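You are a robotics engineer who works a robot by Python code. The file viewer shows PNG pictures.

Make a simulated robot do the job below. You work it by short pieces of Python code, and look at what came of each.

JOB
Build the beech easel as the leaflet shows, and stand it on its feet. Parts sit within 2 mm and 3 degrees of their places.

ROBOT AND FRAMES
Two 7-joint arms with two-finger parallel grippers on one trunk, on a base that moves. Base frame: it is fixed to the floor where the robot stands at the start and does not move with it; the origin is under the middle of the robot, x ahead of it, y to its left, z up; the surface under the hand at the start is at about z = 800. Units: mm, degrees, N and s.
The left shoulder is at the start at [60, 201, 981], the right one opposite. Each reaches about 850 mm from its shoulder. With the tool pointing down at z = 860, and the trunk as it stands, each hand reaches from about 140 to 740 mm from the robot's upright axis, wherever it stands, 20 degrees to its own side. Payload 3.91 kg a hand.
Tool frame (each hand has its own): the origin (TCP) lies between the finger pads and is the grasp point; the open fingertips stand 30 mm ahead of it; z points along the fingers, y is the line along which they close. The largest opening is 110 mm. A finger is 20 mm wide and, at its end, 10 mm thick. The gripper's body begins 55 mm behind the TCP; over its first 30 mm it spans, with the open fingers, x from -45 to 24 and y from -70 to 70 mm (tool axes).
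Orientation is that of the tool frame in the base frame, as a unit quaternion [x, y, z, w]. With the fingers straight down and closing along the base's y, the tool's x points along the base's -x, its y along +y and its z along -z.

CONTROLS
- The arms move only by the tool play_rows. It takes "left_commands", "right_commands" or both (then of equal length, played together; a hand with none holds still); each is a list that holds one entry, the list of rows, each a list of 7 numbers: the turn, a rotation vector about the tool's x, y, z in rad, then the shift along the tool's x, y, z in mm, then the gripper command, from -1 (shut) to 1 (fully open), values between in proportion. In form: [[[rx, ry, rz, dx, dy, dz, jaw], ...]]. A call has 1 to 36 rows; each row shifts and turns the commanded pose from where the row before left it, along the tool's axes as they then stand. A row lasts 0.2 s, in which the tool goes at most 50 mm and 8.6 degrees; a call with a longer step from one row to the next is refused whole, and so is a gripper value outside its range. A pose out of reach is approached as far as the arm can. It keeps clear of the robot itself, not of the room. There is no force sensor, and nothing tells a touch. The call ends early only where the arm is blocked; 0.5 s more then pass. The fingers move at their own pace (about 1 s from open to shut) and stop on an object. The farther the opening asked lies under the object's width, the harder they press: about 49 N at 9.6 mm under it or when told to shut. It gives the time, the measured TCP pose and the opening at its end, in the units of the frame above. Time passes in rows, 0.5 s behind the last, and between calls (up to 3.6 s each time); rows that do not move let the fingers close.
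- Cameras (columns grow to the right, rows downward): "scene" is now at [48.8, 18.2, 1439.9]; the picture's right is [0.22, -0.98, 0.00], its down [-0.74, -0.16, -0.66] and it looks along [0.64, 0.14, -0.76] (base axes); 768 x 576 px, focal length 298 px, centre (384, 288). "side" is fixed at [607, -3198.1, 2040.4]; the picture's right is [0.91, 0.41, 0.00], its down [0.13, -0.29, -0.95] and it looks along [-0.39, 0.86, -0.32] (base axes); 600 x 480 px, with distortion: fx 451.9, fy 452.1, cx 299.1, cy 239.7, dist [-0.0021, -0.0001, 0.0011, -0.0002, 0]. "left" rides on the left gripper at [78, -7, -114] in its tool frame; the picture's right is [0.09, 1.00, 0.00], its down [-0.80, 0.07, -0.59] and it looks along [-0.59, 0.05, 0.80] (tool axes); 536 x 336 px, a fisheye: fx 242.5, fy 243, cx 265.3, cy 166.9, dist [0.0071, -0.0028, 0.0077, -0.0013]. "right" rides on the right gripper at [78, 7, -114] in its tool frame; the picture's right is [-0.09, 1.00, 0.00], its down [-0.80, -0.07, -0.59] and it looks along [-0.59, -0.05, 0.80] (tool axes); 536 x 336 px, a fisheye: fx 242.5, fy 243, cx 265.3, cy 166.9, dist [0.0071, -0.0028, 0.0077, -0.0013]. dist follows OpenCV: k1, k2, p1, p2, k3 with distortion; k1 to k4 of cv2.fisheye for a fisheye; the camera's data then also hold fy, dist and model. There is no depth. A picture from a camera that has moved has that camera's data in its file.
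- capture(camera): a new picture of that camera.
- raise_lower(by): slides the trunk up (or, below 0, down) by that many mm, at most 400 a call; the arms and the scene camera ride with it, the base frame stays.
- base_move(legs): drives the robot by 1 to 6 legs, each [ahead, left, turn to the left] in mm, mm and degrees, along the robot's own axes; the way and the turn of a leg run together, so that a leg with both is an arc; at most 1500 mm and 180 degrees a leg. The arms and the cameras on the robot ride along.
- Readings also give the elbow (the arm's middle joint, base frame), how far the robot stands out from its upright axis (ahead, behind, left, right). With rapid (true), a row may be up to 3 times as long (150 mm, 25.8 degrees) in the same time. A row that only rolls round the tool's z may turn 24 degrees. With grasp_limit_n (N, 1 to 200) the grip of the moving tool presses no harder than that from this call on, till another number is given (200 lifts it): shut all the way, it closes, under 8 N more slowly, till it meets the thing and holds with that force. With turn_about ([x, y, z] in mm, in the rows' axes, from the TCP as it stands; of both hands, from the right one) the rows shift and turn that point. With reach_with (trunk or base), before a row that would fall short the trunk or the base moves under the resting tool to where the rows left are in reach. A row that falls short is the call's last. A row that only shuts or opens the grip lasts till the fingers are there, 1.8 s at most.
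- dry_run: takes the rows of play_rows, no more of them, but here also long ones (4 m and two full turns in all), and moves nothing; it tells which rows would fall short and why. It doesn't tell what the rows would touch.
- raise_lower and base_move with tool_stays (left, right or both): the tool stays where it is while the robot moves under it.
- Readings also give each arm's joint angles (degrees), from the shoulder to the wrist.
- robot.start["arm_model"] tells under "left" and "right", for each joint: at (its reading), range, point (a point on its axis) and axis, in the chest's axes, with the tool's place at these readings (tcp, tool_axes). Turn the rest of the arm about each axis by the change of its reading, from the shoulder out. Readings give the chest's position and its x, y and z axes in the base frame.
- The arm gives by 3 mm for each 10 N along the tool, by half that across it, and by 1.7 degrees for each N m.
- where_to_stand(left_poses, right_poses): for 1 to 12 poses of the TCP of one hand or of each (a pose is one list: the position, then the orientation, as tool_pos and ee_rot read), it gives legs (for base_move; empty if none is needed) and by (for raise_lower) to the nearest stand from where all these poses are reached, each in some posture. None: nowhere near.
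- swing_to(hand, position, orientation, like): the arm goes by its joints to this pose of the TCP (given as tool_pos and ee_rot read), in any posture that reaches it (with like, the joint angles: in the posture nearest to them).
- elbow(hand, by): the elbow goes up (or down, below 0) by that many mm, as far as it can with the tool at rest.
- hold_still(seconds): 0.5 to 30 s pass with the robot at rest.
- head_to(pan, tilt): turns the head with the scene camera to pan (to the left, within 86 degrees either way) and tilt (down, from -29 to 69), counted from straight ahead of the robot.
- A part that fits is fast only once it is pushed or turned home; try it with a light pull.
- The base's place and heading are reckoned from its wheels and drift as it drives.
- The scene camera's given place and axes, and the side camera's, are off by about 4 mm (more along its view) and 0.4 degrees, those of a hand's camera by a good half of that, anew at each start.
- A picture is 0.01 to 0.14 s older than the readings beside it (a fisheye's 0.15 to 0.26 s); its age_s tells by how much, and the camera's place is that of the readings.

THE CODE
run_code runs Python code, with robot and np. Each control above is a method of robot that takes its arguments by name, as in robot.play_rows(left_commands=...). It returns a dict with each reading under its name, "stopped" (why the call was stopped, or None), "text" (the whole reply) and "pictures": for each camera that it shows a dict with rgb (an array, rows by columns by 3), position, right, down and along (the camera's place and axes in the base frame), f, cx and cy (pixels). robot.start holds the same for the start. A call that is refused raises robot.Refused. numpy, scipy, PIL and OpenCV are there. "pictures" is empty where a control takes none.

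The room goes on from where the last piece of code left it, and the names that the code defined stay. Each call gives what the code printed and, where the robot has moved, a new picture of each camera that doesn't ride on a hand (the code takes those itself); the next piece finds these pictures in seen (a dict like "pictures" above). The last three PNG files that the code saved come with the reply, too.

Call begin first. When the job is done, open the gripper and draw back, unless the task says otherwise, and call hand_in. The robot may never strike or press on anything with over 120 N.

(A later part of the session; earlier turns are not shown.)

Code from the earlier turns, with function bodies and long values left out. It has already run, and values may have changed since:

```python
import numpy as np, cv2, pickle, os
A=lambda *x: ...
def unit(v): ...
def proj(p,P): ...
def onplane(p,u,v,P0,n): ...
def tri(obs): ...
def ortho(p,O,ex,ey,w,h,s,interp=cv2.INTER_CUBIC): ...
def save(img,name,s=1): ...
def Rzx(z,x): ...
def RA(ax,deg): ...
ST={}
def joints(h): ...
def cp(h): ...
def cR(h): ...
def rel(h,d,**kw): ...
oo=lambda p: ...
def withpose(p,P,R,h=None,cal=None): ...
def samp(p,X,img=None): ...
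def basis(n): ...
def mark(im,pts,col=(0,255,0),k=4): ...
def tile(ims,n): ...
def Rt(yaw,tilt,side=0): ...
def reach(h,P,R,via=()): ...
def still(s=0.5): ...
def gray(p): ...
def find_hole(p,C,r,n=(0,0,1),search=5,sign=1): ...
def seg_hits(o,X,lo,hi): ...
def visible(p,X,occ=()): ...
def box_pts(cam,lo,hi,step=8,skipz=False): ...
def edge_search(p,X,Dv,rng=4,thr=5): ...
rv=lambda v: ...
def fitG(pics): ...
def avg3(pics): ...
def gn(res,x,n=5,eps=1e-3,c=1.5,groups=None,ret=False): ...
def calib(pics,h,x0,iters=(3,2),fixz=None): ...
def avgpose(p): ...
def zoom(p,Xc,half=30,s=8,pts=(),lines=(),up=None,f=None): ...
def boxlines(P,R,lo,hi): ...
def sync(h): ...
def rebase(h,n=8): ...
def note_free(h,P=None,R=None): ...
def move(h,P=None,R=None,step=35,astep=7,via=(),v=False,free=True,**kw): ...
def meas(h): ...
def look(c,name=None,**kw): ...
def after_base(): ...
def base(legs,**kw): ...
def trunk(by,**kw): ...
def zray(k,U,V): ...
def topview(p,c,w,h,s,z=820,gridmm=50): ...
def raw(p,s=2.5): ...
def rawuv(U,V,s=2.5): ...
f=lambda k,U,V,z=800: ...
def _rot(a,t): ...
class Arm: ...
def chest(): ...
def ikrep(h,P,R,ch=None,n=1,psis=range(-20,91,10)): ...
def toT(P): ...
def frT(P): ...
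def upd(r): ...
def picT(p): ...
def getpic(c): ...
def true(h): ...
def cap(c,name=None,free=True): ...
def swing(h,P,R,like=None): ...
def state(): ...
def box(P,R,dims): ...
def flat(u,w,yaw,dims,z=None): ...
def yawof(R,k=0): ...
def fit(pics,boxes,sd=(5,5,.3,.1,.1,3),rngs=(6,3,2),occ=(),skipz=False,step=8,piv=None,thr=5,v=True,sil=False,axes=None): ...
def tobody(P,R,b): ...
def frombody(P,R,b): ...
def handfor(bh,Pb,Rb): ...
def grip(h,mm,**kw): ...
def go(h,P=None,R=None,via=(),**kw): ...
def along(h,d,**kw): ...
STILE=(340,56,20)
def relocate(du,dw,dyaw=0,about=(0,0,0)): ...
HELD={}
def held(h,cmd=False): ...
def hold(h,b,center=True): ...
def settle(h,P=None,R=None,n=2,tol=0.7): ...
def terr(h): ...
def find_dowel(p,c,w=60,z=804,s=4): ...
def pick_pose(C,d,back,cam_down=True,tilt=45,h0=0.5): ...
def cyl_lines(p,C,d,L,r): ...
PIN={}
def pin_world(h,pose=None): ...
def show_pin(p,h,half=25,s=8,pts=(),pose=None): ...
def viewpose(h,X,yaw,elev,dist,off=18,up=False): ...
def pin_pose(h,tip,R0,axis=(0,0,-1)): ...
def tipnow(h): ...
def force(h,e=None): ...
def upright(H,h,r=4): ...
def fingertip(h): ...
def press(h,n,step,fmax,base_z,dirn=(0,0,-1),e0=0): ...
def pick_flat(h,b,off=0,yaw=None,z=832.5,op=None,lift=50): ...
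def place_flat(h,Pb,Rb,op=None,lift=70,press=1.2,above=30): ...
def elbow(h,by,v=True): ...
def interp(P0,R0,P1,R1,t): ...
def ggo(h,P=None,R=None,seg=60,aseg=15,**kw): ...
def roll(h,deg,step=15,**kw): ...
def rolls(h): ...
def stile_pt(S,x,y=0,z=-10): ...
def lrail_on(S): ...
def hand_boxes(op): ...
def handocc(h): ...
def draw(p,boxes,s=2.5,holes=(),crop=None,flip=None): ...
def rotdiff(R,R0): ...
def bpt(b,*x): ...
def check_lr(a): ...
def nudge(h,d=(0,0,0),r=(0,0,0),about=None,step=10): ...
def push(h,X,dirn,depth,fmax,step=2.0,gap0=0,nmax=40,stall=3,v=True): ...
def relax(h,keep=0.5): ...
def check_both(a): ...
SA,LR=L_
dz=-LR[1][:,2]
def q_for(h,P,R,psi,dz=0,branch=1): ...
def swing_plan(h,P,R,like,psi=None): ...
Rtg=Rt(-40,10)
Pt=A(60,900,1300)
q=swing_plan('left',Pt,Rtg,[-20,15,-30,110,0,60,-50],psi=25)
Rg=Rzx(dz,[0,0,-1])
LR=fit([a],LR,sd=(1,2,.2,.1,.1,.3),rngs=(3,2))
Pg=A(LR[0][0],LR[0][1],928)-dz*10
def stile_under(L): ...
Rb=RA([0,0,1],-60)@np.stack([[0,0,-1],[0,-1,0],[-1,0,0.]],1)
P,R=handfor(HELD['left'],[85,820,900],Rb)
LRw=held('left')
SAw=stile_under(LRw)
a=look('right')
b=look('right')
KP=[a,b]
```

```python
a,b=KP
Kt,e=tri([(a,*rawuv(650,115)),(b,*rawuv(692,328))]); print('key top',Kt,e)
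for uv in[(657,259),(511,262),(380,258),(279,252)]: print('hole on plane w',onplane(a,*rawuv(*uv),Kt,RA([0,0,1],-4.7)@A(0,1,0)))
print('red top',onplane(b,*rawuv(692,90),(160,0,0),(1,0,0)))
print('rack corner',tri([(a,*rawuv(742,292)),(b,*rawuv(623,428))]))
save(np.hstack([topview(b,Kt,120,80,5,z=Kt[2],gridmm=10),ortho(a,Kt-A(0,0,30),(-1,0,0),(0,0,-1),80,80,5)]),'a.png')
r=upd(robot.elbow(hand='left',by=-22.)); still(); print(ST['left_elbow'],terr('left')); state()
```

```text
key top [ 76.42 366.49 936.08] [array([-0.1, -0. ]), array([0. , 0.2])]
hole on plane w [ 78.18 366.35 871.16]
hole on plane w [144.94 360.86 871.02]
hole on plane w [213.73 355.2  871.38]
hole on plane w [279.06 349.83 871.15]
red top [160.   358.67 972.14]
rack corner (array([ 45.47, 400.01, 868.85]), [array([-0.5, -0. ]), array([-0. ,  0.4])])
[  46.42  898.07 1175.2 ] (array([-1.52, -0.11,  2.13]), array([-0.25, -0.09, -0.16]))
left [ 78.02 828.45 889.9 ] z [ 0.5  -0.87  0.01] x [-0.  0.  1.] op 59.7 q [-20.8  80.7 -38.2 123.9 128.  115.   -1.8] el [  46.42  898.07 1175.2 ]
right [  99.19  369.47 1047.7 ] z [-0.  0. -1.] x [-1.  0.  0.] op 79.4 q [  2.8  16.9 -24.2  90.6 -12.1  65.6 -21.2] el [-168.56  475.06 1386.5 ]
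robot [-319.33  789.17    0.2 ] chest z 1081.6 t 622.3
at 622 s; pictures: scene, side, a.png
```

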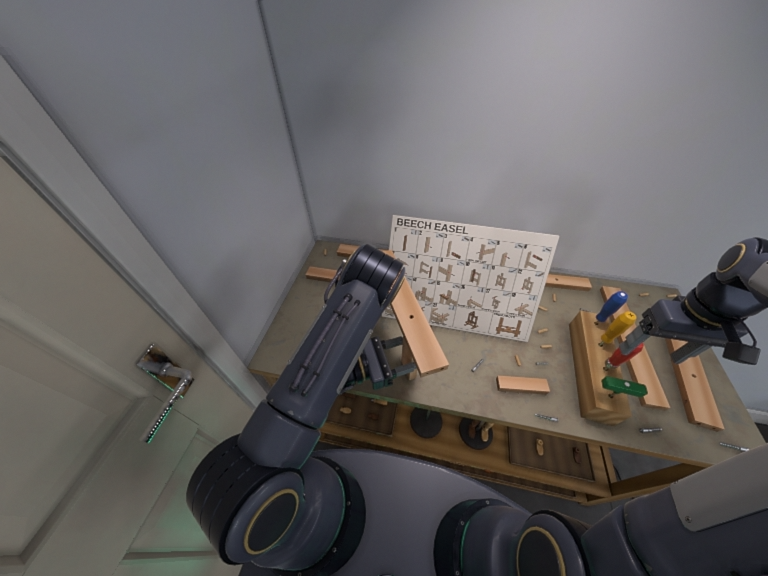

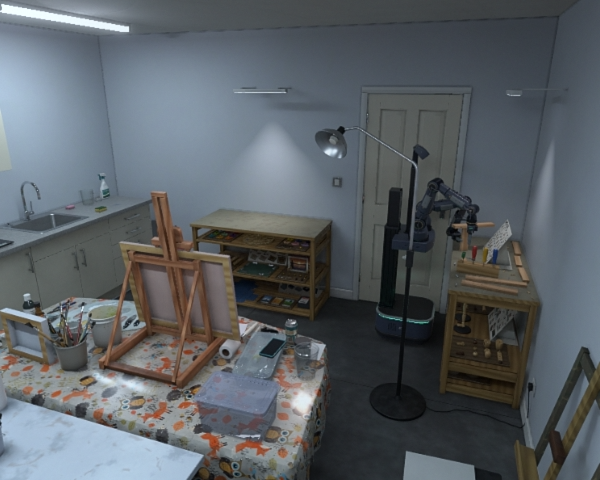

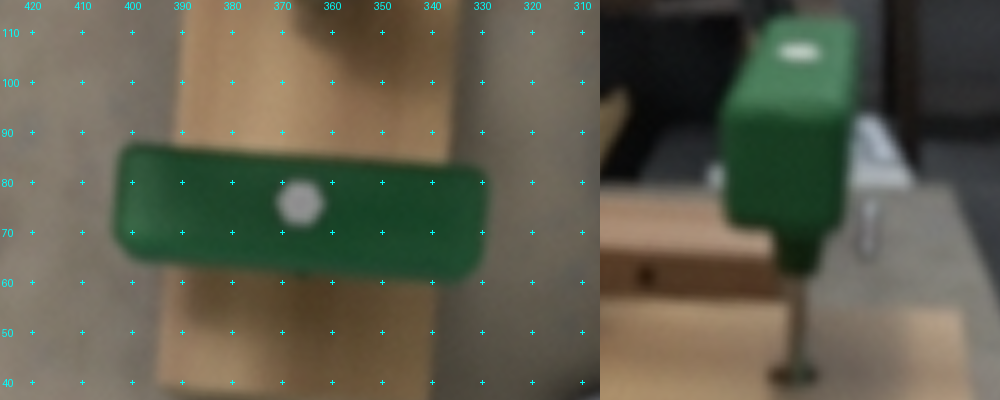

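```python
r=upd(robot.elbow(hand='left',by=30.)); still(); print(ST['left_elbow'])
rel('left',(0,0,32),step=10,free=False)
trunk(-50,tool_stays='left'); state()
P0,R0=cp('left'),cR('left')
q=swing_plan('left',P0,R0,joints('left'),psi=12)
swing('left',P0,R0,q); state()
```

```text
[  53.86  975.12 1189.  ]
chest [-322.23  788.11 1031.8 ] None
left [ 78.25 829.93 920.3 ] z [ 0.5  -0.87  0.01] x [-0.  0.  1.] op 59.7 q [-11.8  56.1 -26.2 132.2 116.4  94.6  -5.4] el [   8.71 1004.42 1231.2 ]
right [100.33 369.98 999.6 ] z [-0.  0. -1.] x [-1.  0.  0.] op 79.4 q [  2.   16.9 -25.2  90.7 -11.8  65.6 -21.5] el [-167.    472.13 1336.1 ]
robot [-319.33  789.17    0.2 ] chest z 1031.8 t 627.4
to q [  3.  52. -11. 132. 112.  83. -10.] margin 20
   elbow [   3.  999. 1223.] [  11. 1071. 1229.]
   wrist [ -25. 1005.  917.] [ -24. 1008.  919.]
   tip [ 92. 802. 918.] [ 93. 804. 920.]
   cam [ 20. 927. 995.] [ 21. 929. 997.]
left swung [ 78.08 830.35 917.7 ] err [-0.18  0.02 -1.58] joints [  2.9  52.  -10.7 132.2 111.8  82.1 -10.7] None
left [ 78.08 830.35 917.7 ] z [ 0.5  -0.87  0.  ] x [-0.  0.  1.] op 59.7 q [  2.9  52.  -10.7 132.2 111.8  82.1 -10.7] el [   1.41 1075.55 1223.6 ]
right [ 99.52 368.64 998.7 ] z [-0.  0. -1.] x [-1.  0.  0.] op 79.4 q [  2.1  16.9 -25.2  90.6 -11.8  65.6 -21.5] el [-166.03  472.95 1332.8 ]
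robot [-319.34  789.07    0.2 ] chest z 1030.6 t 629.0
at 629 s; pictures: scene, side
```

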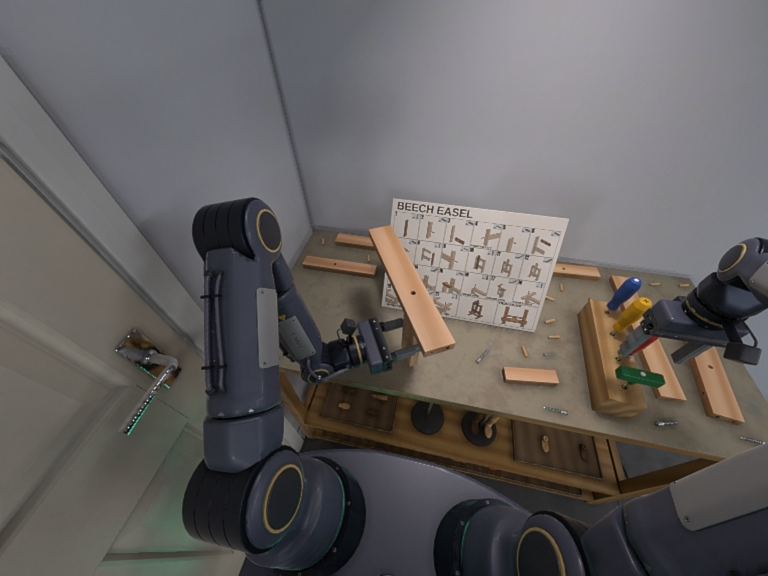

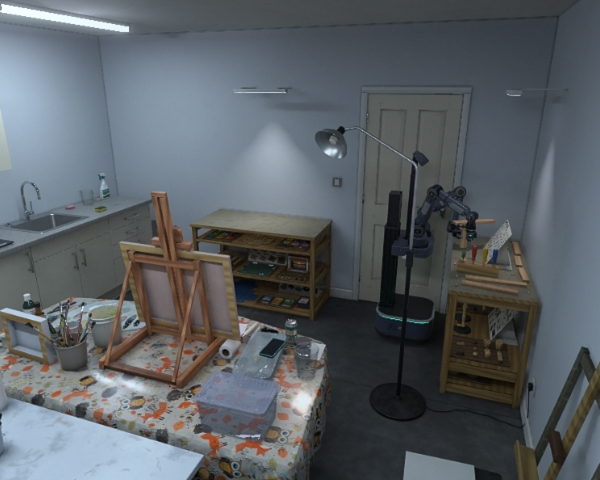

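```python
go('right',[90,400,1060],Rt(0,0)); 
ggo('left',cp('left')+A(0,110,0)); state()
go('right',[130,600,950],Rt(-30,0)); go('right',[165,622,880],Rt(-33,0)); a=look('right')
save(topview(a,(130,642),80,80,8,z=804,gridmm=10),'a.png')
```

```text
left [ 78.77 938.76 918.9 ] z [ 0.5  -0.87  0.  ] x [-0.  0.  1.] op 59.7 q [ 14.6  46.  -21.5 126.7  91.4  88.   -0.6] el [ -28.49 1126.78 1229.8 ]
right [  89.64  400.96 1059.4 ] z [-0. -0. -1.] x [-1.  0.  0.] op 79.4 q [ -4.9  10.5 -23.3  89.4 -15.8  75.1 -14.5] el [-204.42  480.72 1345.2 ]
robot [-319.33  789.17    0.2 ] chest z 1030.5 t 631.7
at 636 s; pictures: scene, side, a.png
```

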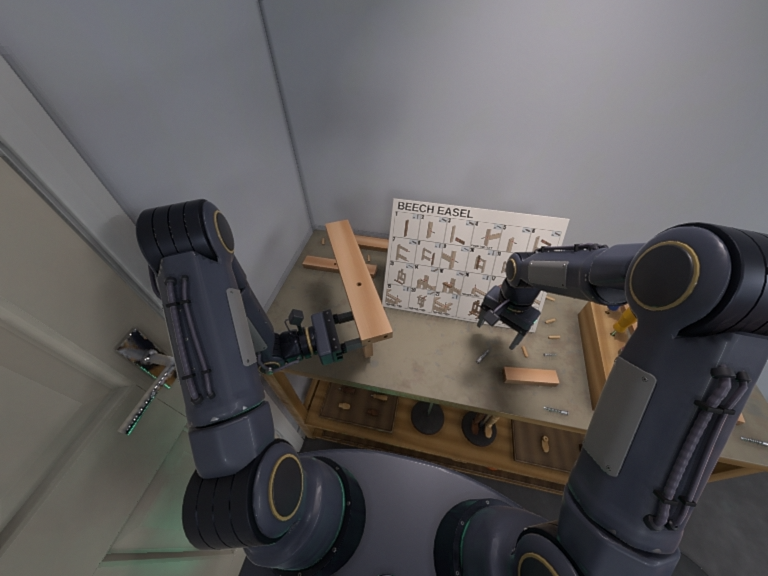

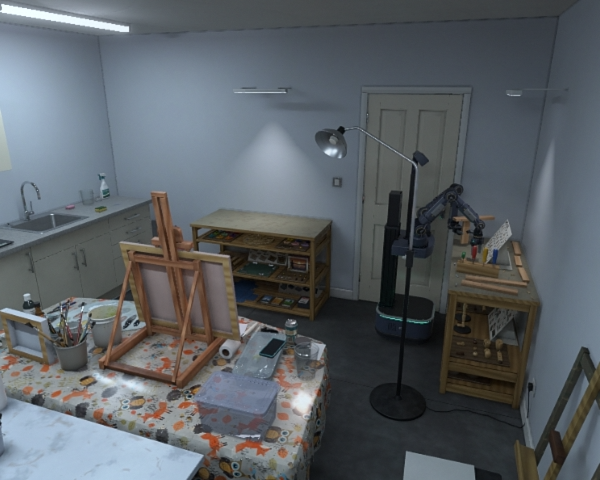

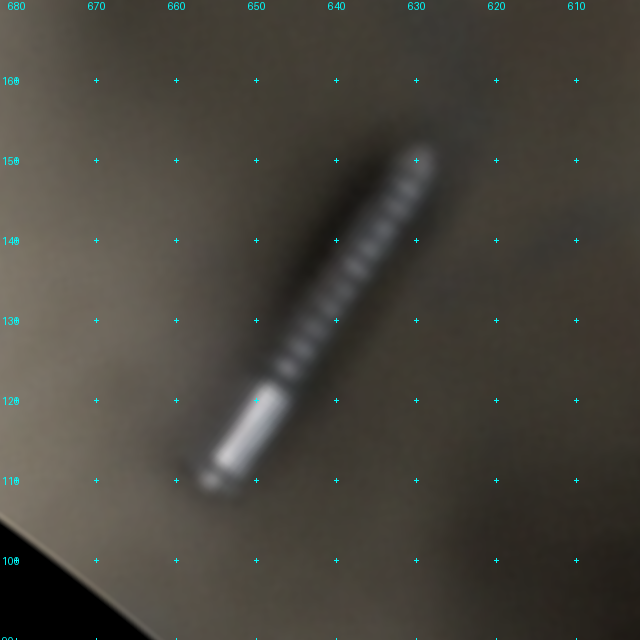

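```python
def pick_pin(h,C,d,L,r,back,slope=0,op=28,cam_down=True,tilt=45,pre=60,h0=0.5):
    P,R=pick_pose(C,d,back,cam_down,tilt,h0); grip(h,op)
    go(h,P+A(0,0,pre),R); go(h,P+A(0,0,12),R,step=20); settle(h)
    go(h,P+A(0,0,-0.8),R,step=6,free=False); still(); print('down',meas(h)[0]-P)
    grip(h,2*r+4); grip(h,0); Pm,Rm=meas(h)
    Pm=(Pm+P+A(0,0,-h0))/2
    c=Rm.T@(C-Pm); c[1]=0; dd=Rm.T@(A(d)-A(0,0,np.radians(slope))); dd[1]=0; PIN[h]=[c,unit(dd),L,r]; print(PIN[h])
    rel(h,(0,0,25),step=10,free=False); a=look(h); print('opening',ST[h+'_opening']); return a
hd=A(109.5,655.3,805); tp=A(151,629,803.3); d=unit((tp-hd)*A(1,1,0)); C=(hd+tp)/2
P,R=pick_pose(C,d,14); print(ikrep('right',P,R))
go('right',[125,640,930],Rt(-33,20))
a=pick_pin('right',C,d,50,3.5,14,slope=2); state()
save(show_pin(a,'right',30,8),'a.png')
```

```text
r m26 psi-20 [-62  64 -40 126  73 -23  -5] el[-120  788 1263]
right opening 28.2 err [-0.64  0.32  3.6 ]
down [ 0.34  0.44 -0.46]
right opening 10.9 err [0.24 0.41 0.92]
right opening 5.5 err [-0.3   1.15  0.22]
[array([-2.81,  0.  , 37.15]), array([-0.68,  0.  ,  0.74]), 50, 3.5]
opening 5.5
left [ 78.06 941.22 919.9 ] z [ 0.5  -0.86  0.  ] x [-0.  0.  1.] op 59.7 q [ 14.6  46.  -21.5 126.7  91.3  87.9  -0.7] el [ -29.85 1124.88 1230.9 ]
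right [106.72 657.62 853.  ] z [ 0.6  -0.38 -0.7 ] x [-0.59  0.38 -0.71] op 5.5 q [-78.8  77.  -61.4 127.2 -35.4  -2.2 111.3] el [-198.43  863.52 1213.  ]
robot [-319.33  789.17    0.2 ] chest z 1031.4 t 648.6
at 649 s; pictures: scene, side, a.png
```

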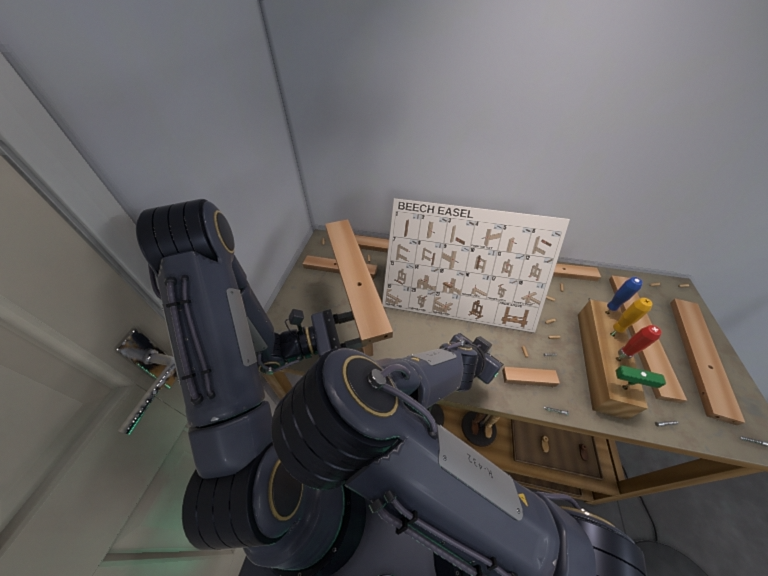

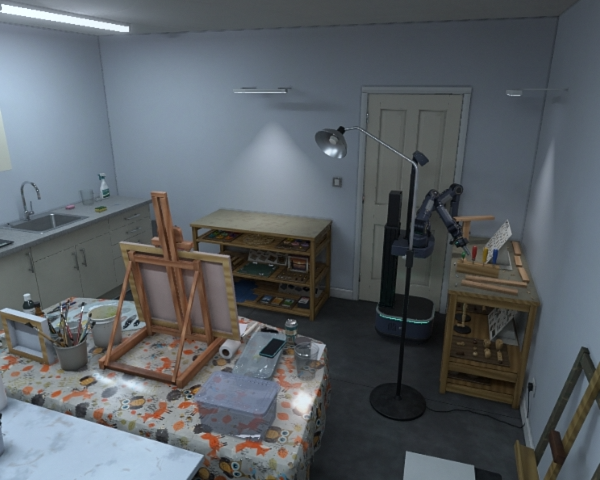

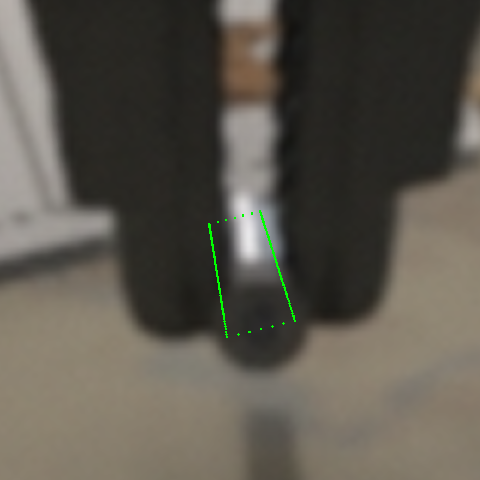

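```python
go('right',[130,600,1000],Rt(-33,10)); go('right',[100,560,1120],Rt(-60,0)); state()
Pt=A(90,600,1150); Rtg=Rt(-90,-20); q=swing_plan('right',Pt,Rtg,[0,20,0,100,0,70,0],psi=20)
```

```text
left [ 79.54 939.6  919.5 ] z [ 0.5  -0.86 -0.  ] x [-0.  0.  1.] op 59.7 q [ 14.6  45.8 -21.5 126.8  91.3  87.9  -0.6] el [ -31.13 1127.6  1232.2 ]
right [ 100.31  561.32 1120.  ] z [ 0.  0. -1.] x [-0.5   0.86 -0.  ] op 5.5 q [-40.8  12.1 -34.8  88.  -13.1  84.2  67.7] el [-211.43  517.42 1356.9 ]
robot [-319.33  789.17    0.2 ] chest z 1030.8 t 651.6
to q [-37.   9. -33.  86.   5.  86.  94.] margin 29
   elbow [-221.  504. 1355.] [-211.  517. 1357.]
   wrist [  90.  530. 1327.] [  97.  560. 1343.]
   tip [  90.  561. 1092.] [  98.  610. 1122.]
   cam [  58.  628. 1236.] [  90.  636. 1284.]
at 652 s; pictures: scene, side
```

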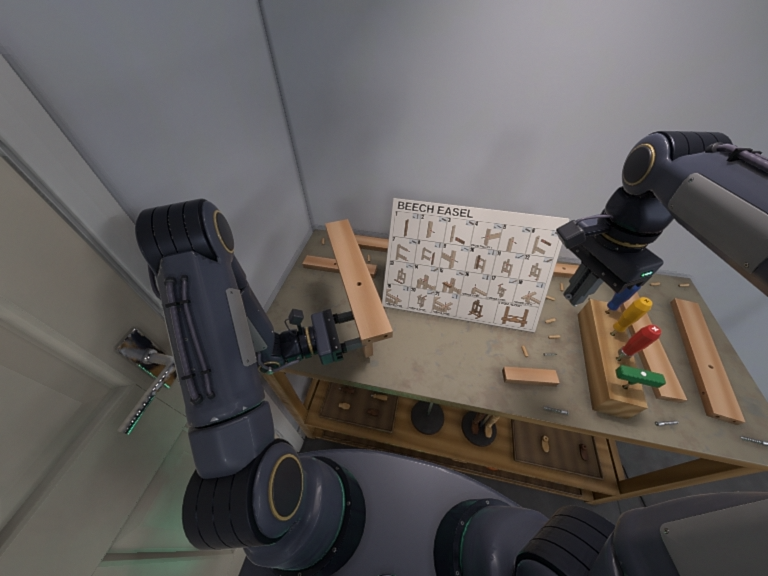

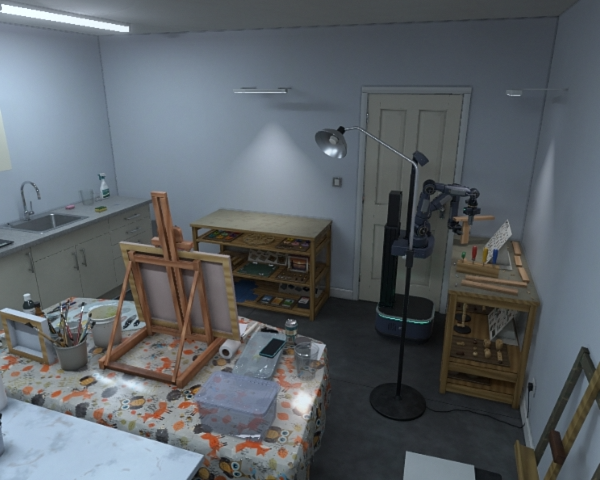

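```python
P,R=handfor(HELD['left'],[85,820,900],Rb)
ggo('left',P+A(0,0,25),R); go('left',P+A(0,0,8),R); settle('left'); go('left',P+A(0,0,-2),R,step=5,free=False); still(); print(terr('left'),ST['left_elbow'])
LRw=held('left'); SAw=stile_under(LRw); HS=stile_pt(SAw,-45,0,10); print(HS)
P,R=pin_pose('right',HS+A(0,-35,18),Rt(-90,-45))
go('right',P+A(0,-100,50),R); go('right',P,R); settle('right'); state(); a=look('right')
S2=fit([a],SAw,sd=(3,3,.2,.3,.3,2)); C,rr,q=find_hole(a,stile_pt(S2,-45,0,10),5,search=4); print(C,rr,q,stile_pt(S2,-45,0,10))
save(draw(a,[S2],holes=[C]),'a.png'); save(zoom(a,C,25,10,pts=[C]),'b.png')
```

```text
left cmd [ 79.93 828.78 887.96] err [ 1.42 -2.51  3.54] [-0.38 -0.19 -0.04] open 59.7
(array([ 0.72, -1.07,  2.99]), array([-0.41, -0.22,  0.02])) [  21.41 1073.51 1189.8 ]
[  98.22  827.36 1021.06]
right cmd [  98.22  669.24 1143.28] err [-2.36  2.62 -0.18] [-0.26 -0.03  0.07] open 5.5
left [ 81.36 826.27 891.5 ] z [ 0.5  -0.87  0.01] x [-0.    0.01  1.  ] op 59.7 q [  4.5  58.  -10.  129.3 111.8  83.7 -13.7] el [  21.48 1073.1  1187.5 ]
right [  97.45  769.36 1094.  ] z [ 0.    0.68 -0.74] x [-0.    0.74  0.68] op 5.5 q [-40.8  18.7 -29.2  99.2  35.2  63.5  87.3] el [-180.93  546.72 1356.2 ]
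robot [-319.33  789.17    0.2 ] chest z 1031.1 t 664.4
fit d [-0.36  0.13 -0.5   0.77  0.71 -0.12] n 110 med px 0.15 sd [0.38 0.18 0.24 0.28 0.22 0.08] -> P [ 136.86  849.94 1010.55] yaw 29.91
[  97.52  827.11 1020.75] 4.876587627383218 0.6944768 [  97.94  827.44 1020.75]
at 665 s; pictures: scene, side, a.png, b.png
```

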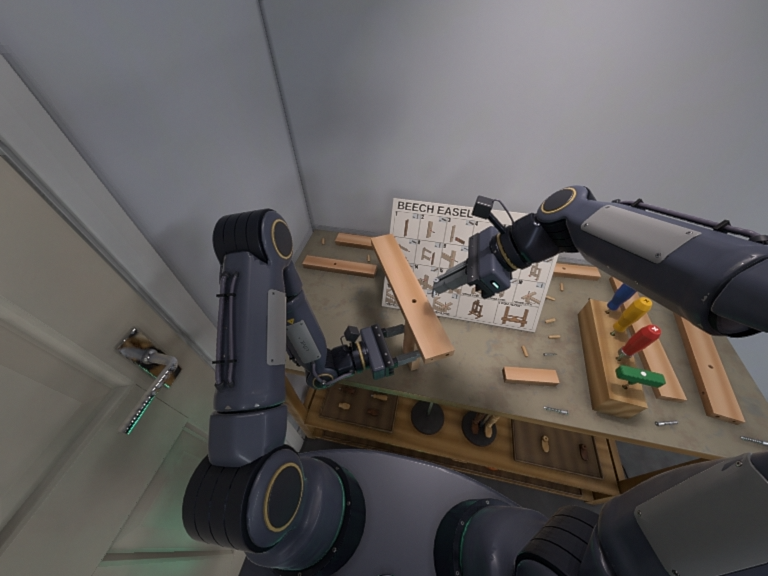

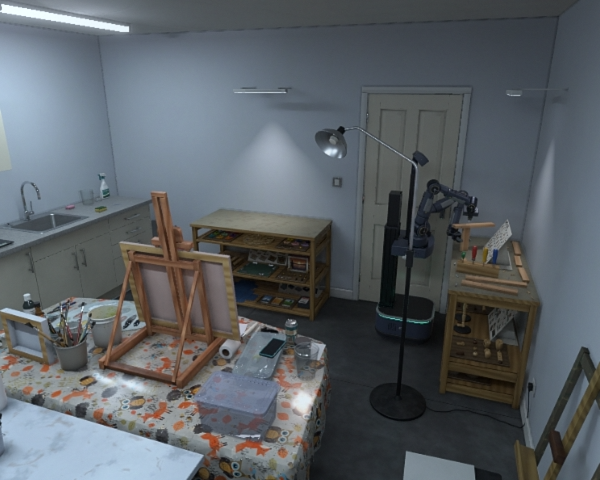

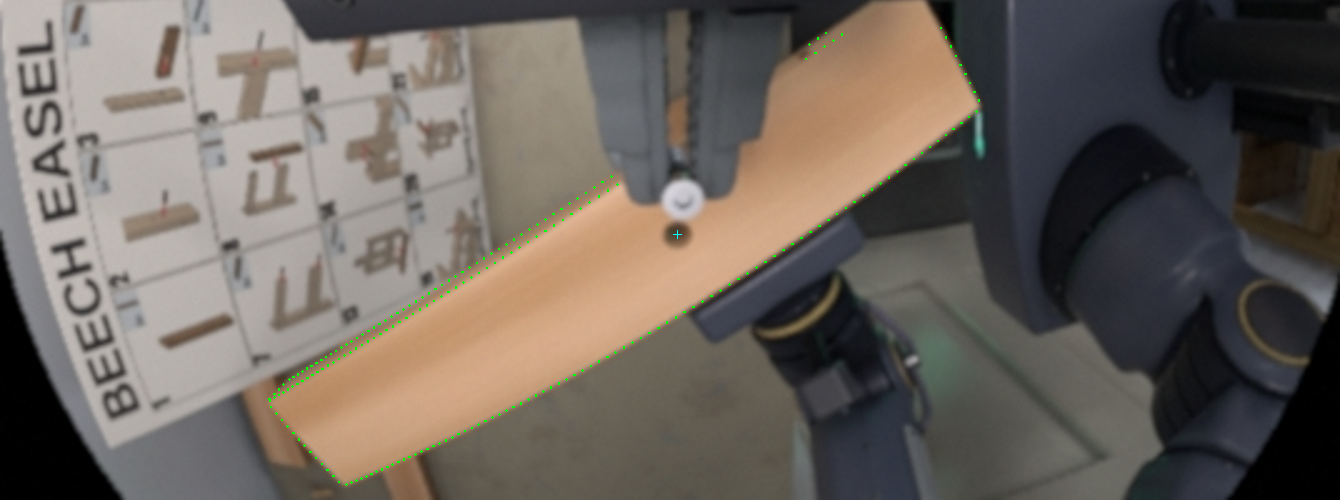

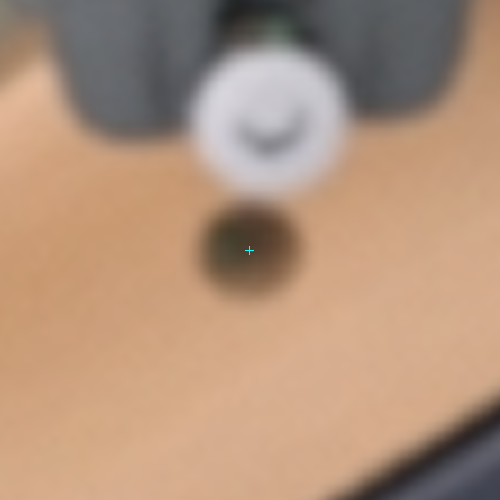

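```python
Cw,dw,L,r=pin_world('right',(a['P'],a['R'])); hc,rr,q=find_hole(a,Cw-dw*25,5,search=3,sign=-1); print('head off',hc-(Cw-dw*25),rr,q)
HS=(C+stile_pt(S2,-45,0,10))/2; SAw=S2
PIN['right'][0]=PIN['right'][0]+a['R'].T@((hc-(Cw-dw*25))*0.7)
P,R=pin_pose('right',HS+A(0,0,12),Rt(-90,-45)); go('right',P,R,step=15); settle('right')
go('right',P-A(0,0,9),R,step=5); print(settle('right')); t=tipnow('right'); print(t-HS)
push('right',t,(0,0,-1),26,14,step=2.5,gap0=t[2]-HS[2]); a=look('right',free=False); save(show_pin(a,'right',30,8,pts=[HS]),'a.png')
```

```text
head off [-0.09 -0.21  0.  ] 5.080225475306832 0.69348544
(array([-0.05,  0.09,  0.32]), array([-0.02, -0.05,  0.05]))
[-0.02  0.07  3.31]
push 1.0:0N -2.0:0N -3.8:1N -7.0:0N -9.1:0N -11.7:0N -14.7:0N -17.2:0N -18.6:2N -21.6:0N -23.0:4N | lat [0.1  0.84 0.  ] rot [ 0.23  0.2  -0.08]
at 684 s; pictures: scene, side, a.png
```

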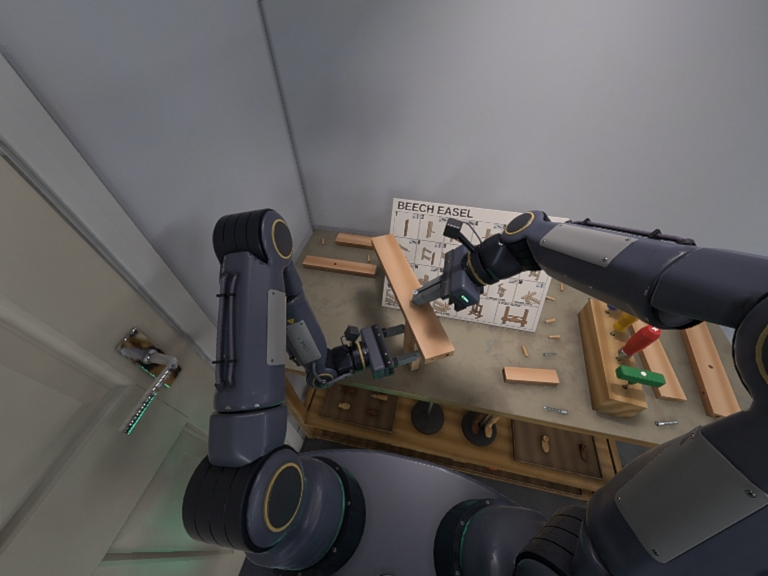

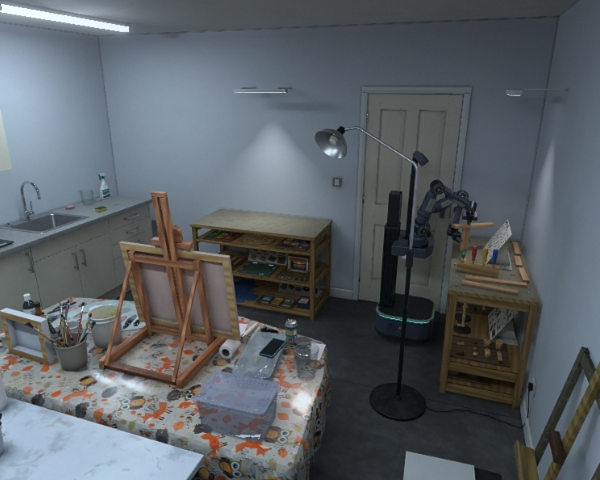

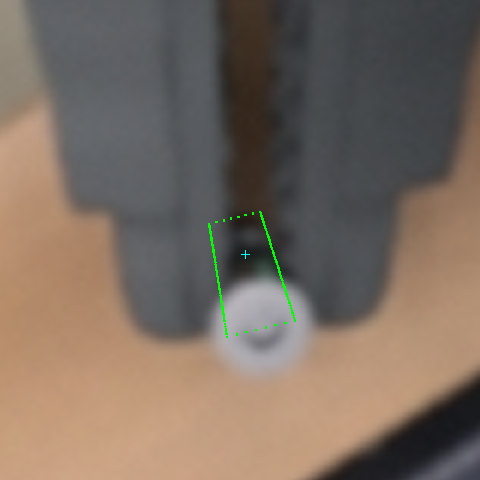

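```python
grip('right',40); move('right',cp('right')+A(0,-35,35),free=False); a=look('right')
Pv,Rv=viewpose('right',HS+A(0,0,15),75,12,215); go('right',cp('right')+A(0,-80,40),Rt(-90,-20)); go('right',Pv+A(0,-60,60),Rt(75,20)); go('right',Pv,Rv); b=look('right'); state()
sc=[HS+A(0,0,z) for z in(0,10,20,30)]
save(np.hstack([zoom(a,HS+A(0,0,20),25,10,pts=sc),zoom(b,HS+A(0,0,15),25,10,pts=sc)]),'a.png')
```

```text
right opening 40.4 err [-0.75 -0.83 -0.27]
left [ 81.43 825.96 891.4 ] z [ 0.5  -0.87  0.01] x [-0.    0.01  1.  ] op 59.7 q [  4.5  58.  -10.1 129.2 111.7  83.5 -13.5] el [  20.16 1074.11 1188.4 ]
right [  86.52  753.6  1090.6 ] z [ 0.22  0.84 -0.5 ] x [-0.13 -0.49 -0.86] op 40.4 q [ -18.8    9.   -10.1  116.1   53.9   47.1 -104.1] el [-215.76  490.38 1352.  ]
robot [-319.33  789.17    0.2 ] chest z 1031.2 t 695.6
at 696 s; pictures: scene, side, a.png
```

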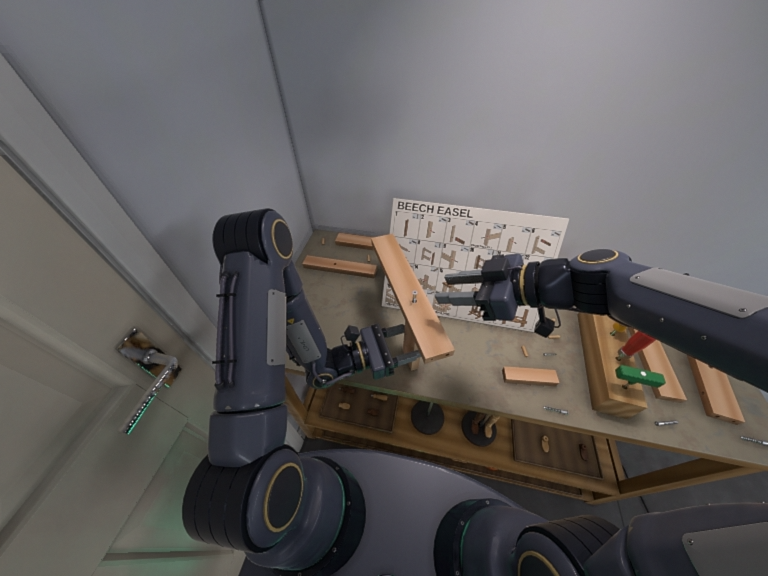

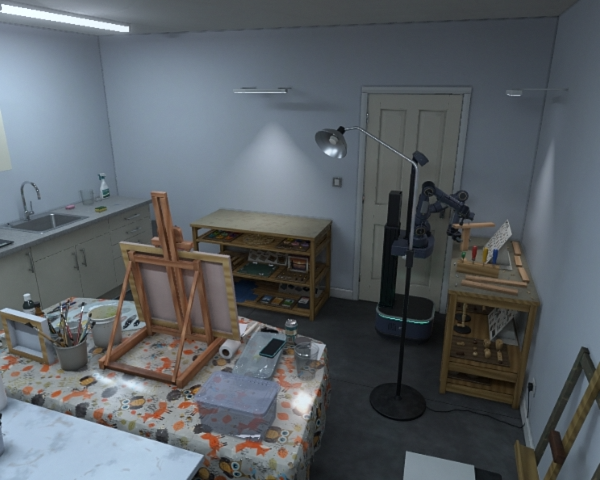

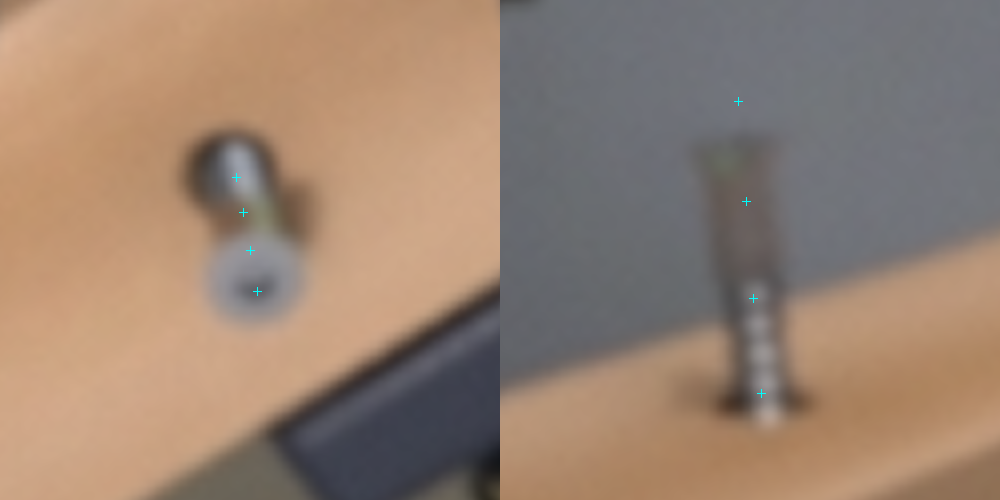

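```python
go('right',cp('right')+A(0,-80,50),Rt(60,20)); go('right',[76,420,1080],Rt(-4,0)); grip('right',100)
go('right',[72,366.5,985],Rt(-4,0)); settle('right'); c=look('right')
KH=box([76.4,366.5,925],RA([0,0,1],86),(72,20,22))
def fitdims(pics,b,sd=(3,3,3,1,1,2),sdd=(3,3,3),rngs=(5,3,2),sil=True,thr=5):
    x=np.zeros(9)
    def mk(x): return [b[0]+x[:3],rv(x[3:6])@b[1],b[2]-x[6:]/2,b[3]+x[6:]/2]
    for rng in rngs:
        B=mk(x); obs=[]
        for p in pics:
            E=box_pts(B[1].T@(p['position']-B[0]),B[2],B[3],4)
            if sil: E=E[E[:,6]>0]
            X=E[:,:3]@B[1].T+B[0]; ok=visible(p,X); uv,n,o2=edge_search(p,X,E[:,3:6]@B[1].T,rng,thr); ok&=o2
            obs.append((p,(E[ok,:3]-B[2])/(B[3]-B[2]),uv[ok],n[ok]))
        def res(x):
            B=mk(x); return np.concatenate([((proj(p,(B[2]+U*(B[3]-B[2]))@B[1].T+B[0])-uv)*n).sum(1)/.5 for p,U,uv,n in obs]+[x/np.r_[sd,sdd]])
        x,r,s=gn(res,x,n=3,c=1)
    B=mk(x); print('fitdims',x,'dims',B[3]-B[2],'P',B[0],'yaw %.1f'%yawof(B[1]),'med %.2f'%(.5*np.median(np.abs(r)))); return B
KH=fitdims(KP+[c],KH)
save(np.hstack([zoom(p,KH[0],50,5,lines=boxlines(*KH)) for p in KP+[c]]),'a.png')
```

```text
right opening 100.2 err [-1.87  1.1   0.  ]
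fitdims [-0.31 -0.03 -0.94 -1.64  0.54 -0.92  1.65 -0.48 -0.07] dims [73.65 19.52 21.93] P [ 76.09 366.47 924.06] yaw 85.1 med 0.27
at 707 s; pictures: scene, side, a.png
```

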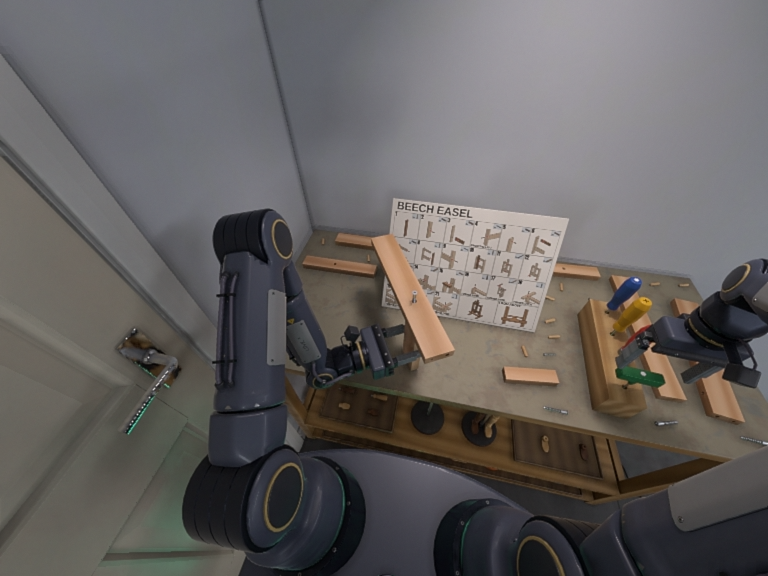

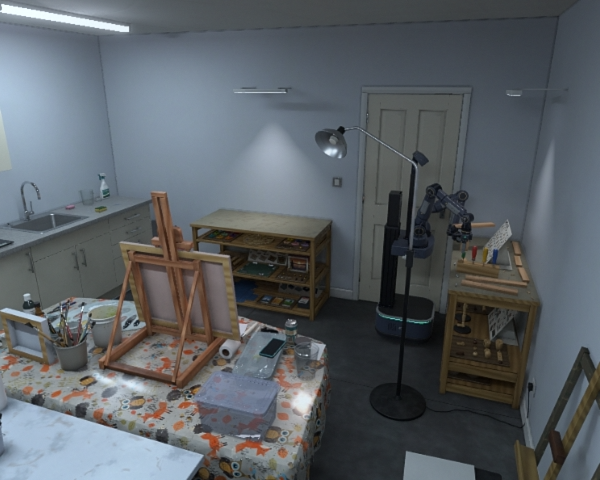

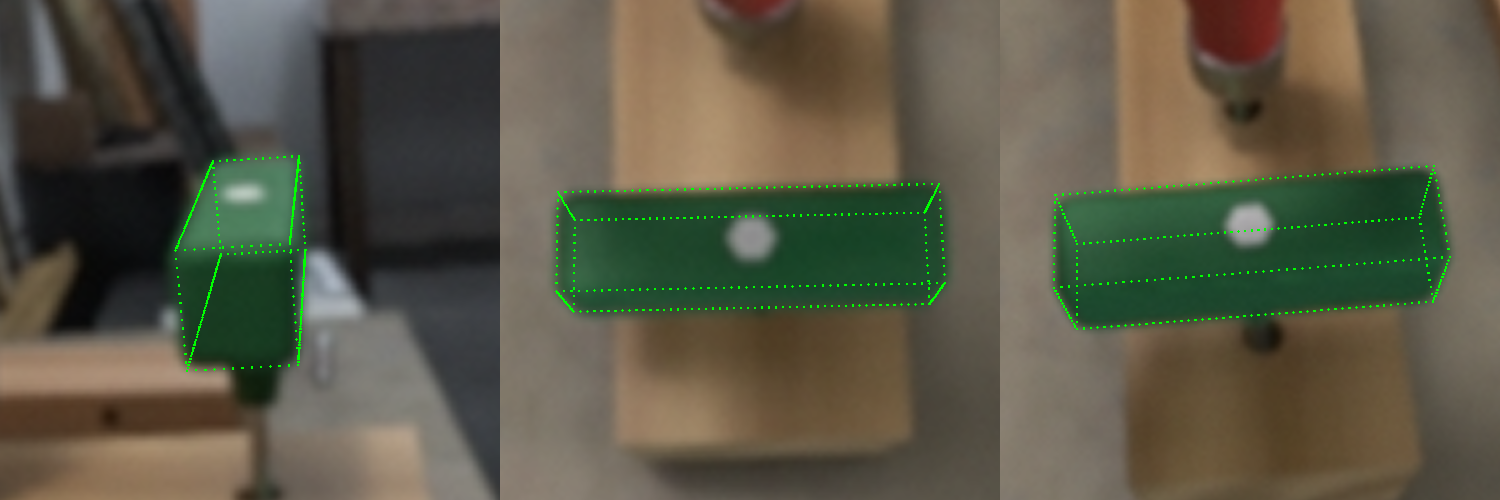

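```python
Rk=Rt(-4.9,0); Pk=A(76.3,366.5,938)
go('right',Pk+A(0,0,12),Rk,step=15); settle('right'); go('right',Pk,Rk,step=8); print(settle('right',Pk,Rk,tol=.6))
grip('right',80); grip('right',0); KEY0=meas('right'); print(KEY0[0])
for i in range(3):
    rel('right',(0,0,30),step=10,free=False); print(terr('right')[0])
rel('right',(0,0,30),free=False); a=look('right'); state()
ax=[a['P']+a['R']@A(0,0,z) for z in(40,80,100,110,120,130,140)]
save(zoom(a,a['P']+a['R']@A(0,0,80),40,8,pts=ax),'a.png')
```

```text
(array([-1.05,  1.41, -0.04]), array([-0.35, -0.22,  0.05]))
right opening 80.1 err [-0.23  0.05 -0.1 ]
right opening 75.6 err [-0.61  0.29  0.3 ]
[ 75.69 367.27 938.27]
[-0.79  1.64  0.72]
[-0.2   0.49  0.32]
[-0.72  1.22  0.9 ]
left [ 81.61 825.74 891.2 ] z [ 0.5  -0.87  0.  ] x [-0.  0.  1.] op 59.7 q [  4.5  58.1 -10.1 129.2 111.7  83.6 -13.6] el [  21.72 1069.87 1189.4 ]
right [  75.73  367.28 1058.7 ] z [-0. -0. -1.] x [-1.    0.09 -0.  ] op 75.5 q [-10.1  10.6 -36.   88.5 -12.6  74.4 -17.6] el [-204.89  484.77 1349.7 ]
robot [-319.33  789.17    0.2 ] chest z 1031.0 t 720.4
at 720 s; pictures: scene, side, a.png
```

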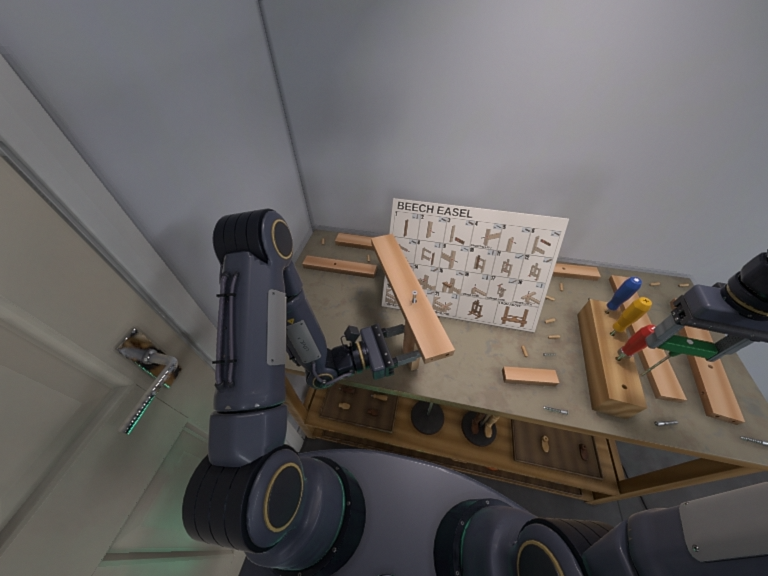

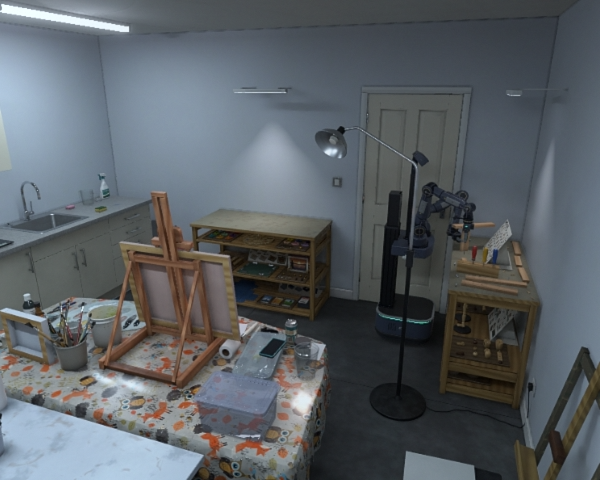

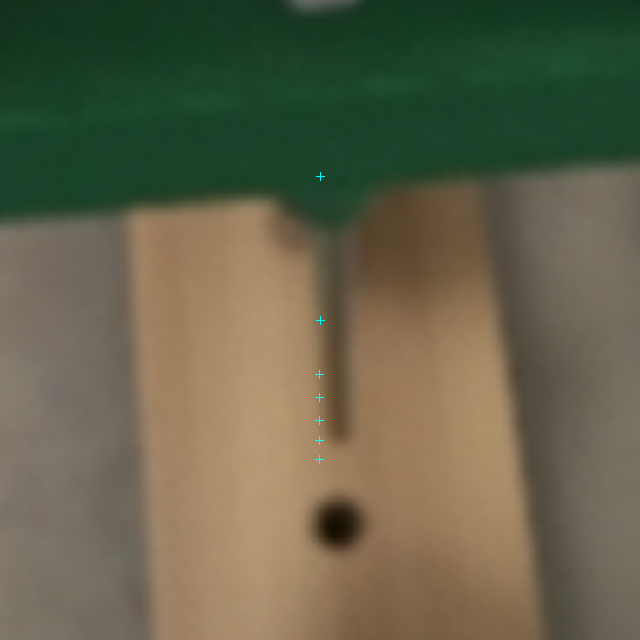

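```python
go('right',[60,520,1110],Rt(0,0)); KV=[]; ims=[]
for yaw in(0,90,-90):
    go('right',[45,680,1062],Rt(yaw,0)); settle('right',n=1); pr=meas('right'); p=look('left',free=False); KV.append((p,pr))
    ims.append(zoom(p,pr[0]+pr[1]@A(0,0,105),(20,35),9,pts=[pr[0]+pr[1]@A(0,0,z) for z in(80,100,120,130)],up=(0,0,1))); print(joints('right'),rolls('right'))
KA=a; save(np.hstack(ims),'a.png')
```

```text
[-42.7  12.6 -16.7 104.2 -14.9  73.2  31.8] []
[-32.7  12.2  -5.1 104.2 -17.2  74.1 -56.3] []
Traceback (most recent call last):
  File "code75", line 4, in <module>
    go('right',[45,680,1062],Rt(yaw,0)); settle('right',n=1); pr=meas('right'); p=look('left',free=False); KV.append((p,pr))
    ~~^^^^^^^^^^^^^^^^^^^^^^^^^^^^^^^^^
RuntimeError: not in reach: right hand would fall short: row 12 (row 12: joint 6, 7 at its end (1 is at the shoulder); short by 2.0 mm and 17.0 degrees; another posture of the arm reaches the last pose; with reach_with the robot looks for a place from which the rows are in reach)
at 731 s; pictures: scene, side
```

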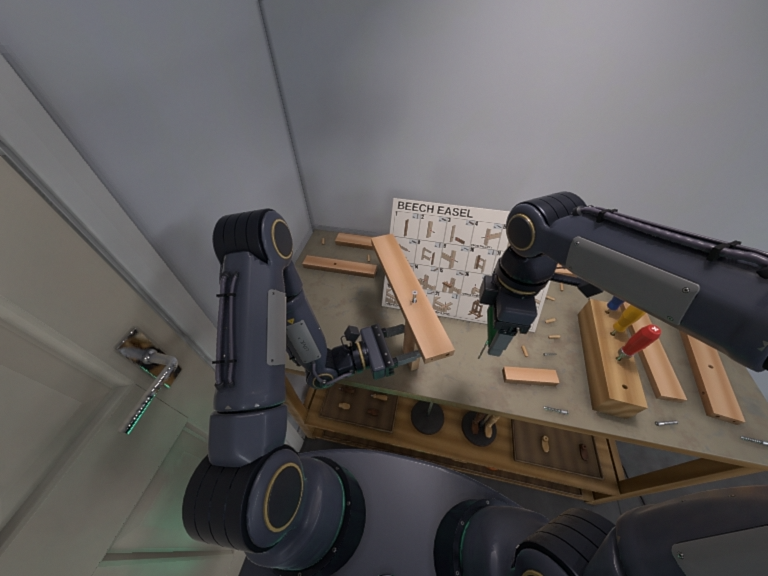

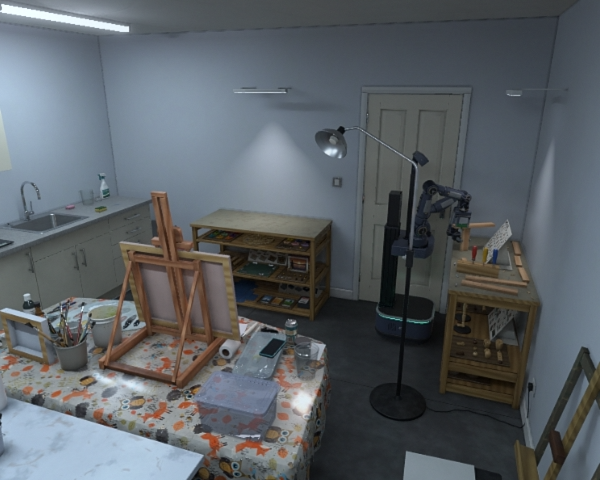

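```python
for yaw in(180,90,0,-90):
    go('right',[45,680,1062],Rt(yaw,0))
    if yaw in(90,0): continue
    settle('right',n=1); pr=meas('right'); p=look('left',free=False); KV.append((p,pr))
    ims.append(zoom(p,pr[0]+pr[1]@A(0,0,105),(20,35),9,pts=[pr[0]+pr[1]@A(0,0,z) for z in(80,100,120,130)],up=(0,0,1))); print(joints('right'))
KA=a; save(np.hstack(ims),'a.png')
```

```text
[ -23.5   12.     6.1  104.6  -19.3   74.5 -143.3]
[-52.   13.6 -27.3 104.2 -12.7  72.8 119.5]
at 747 s; pictures: scene, side, a.png
```

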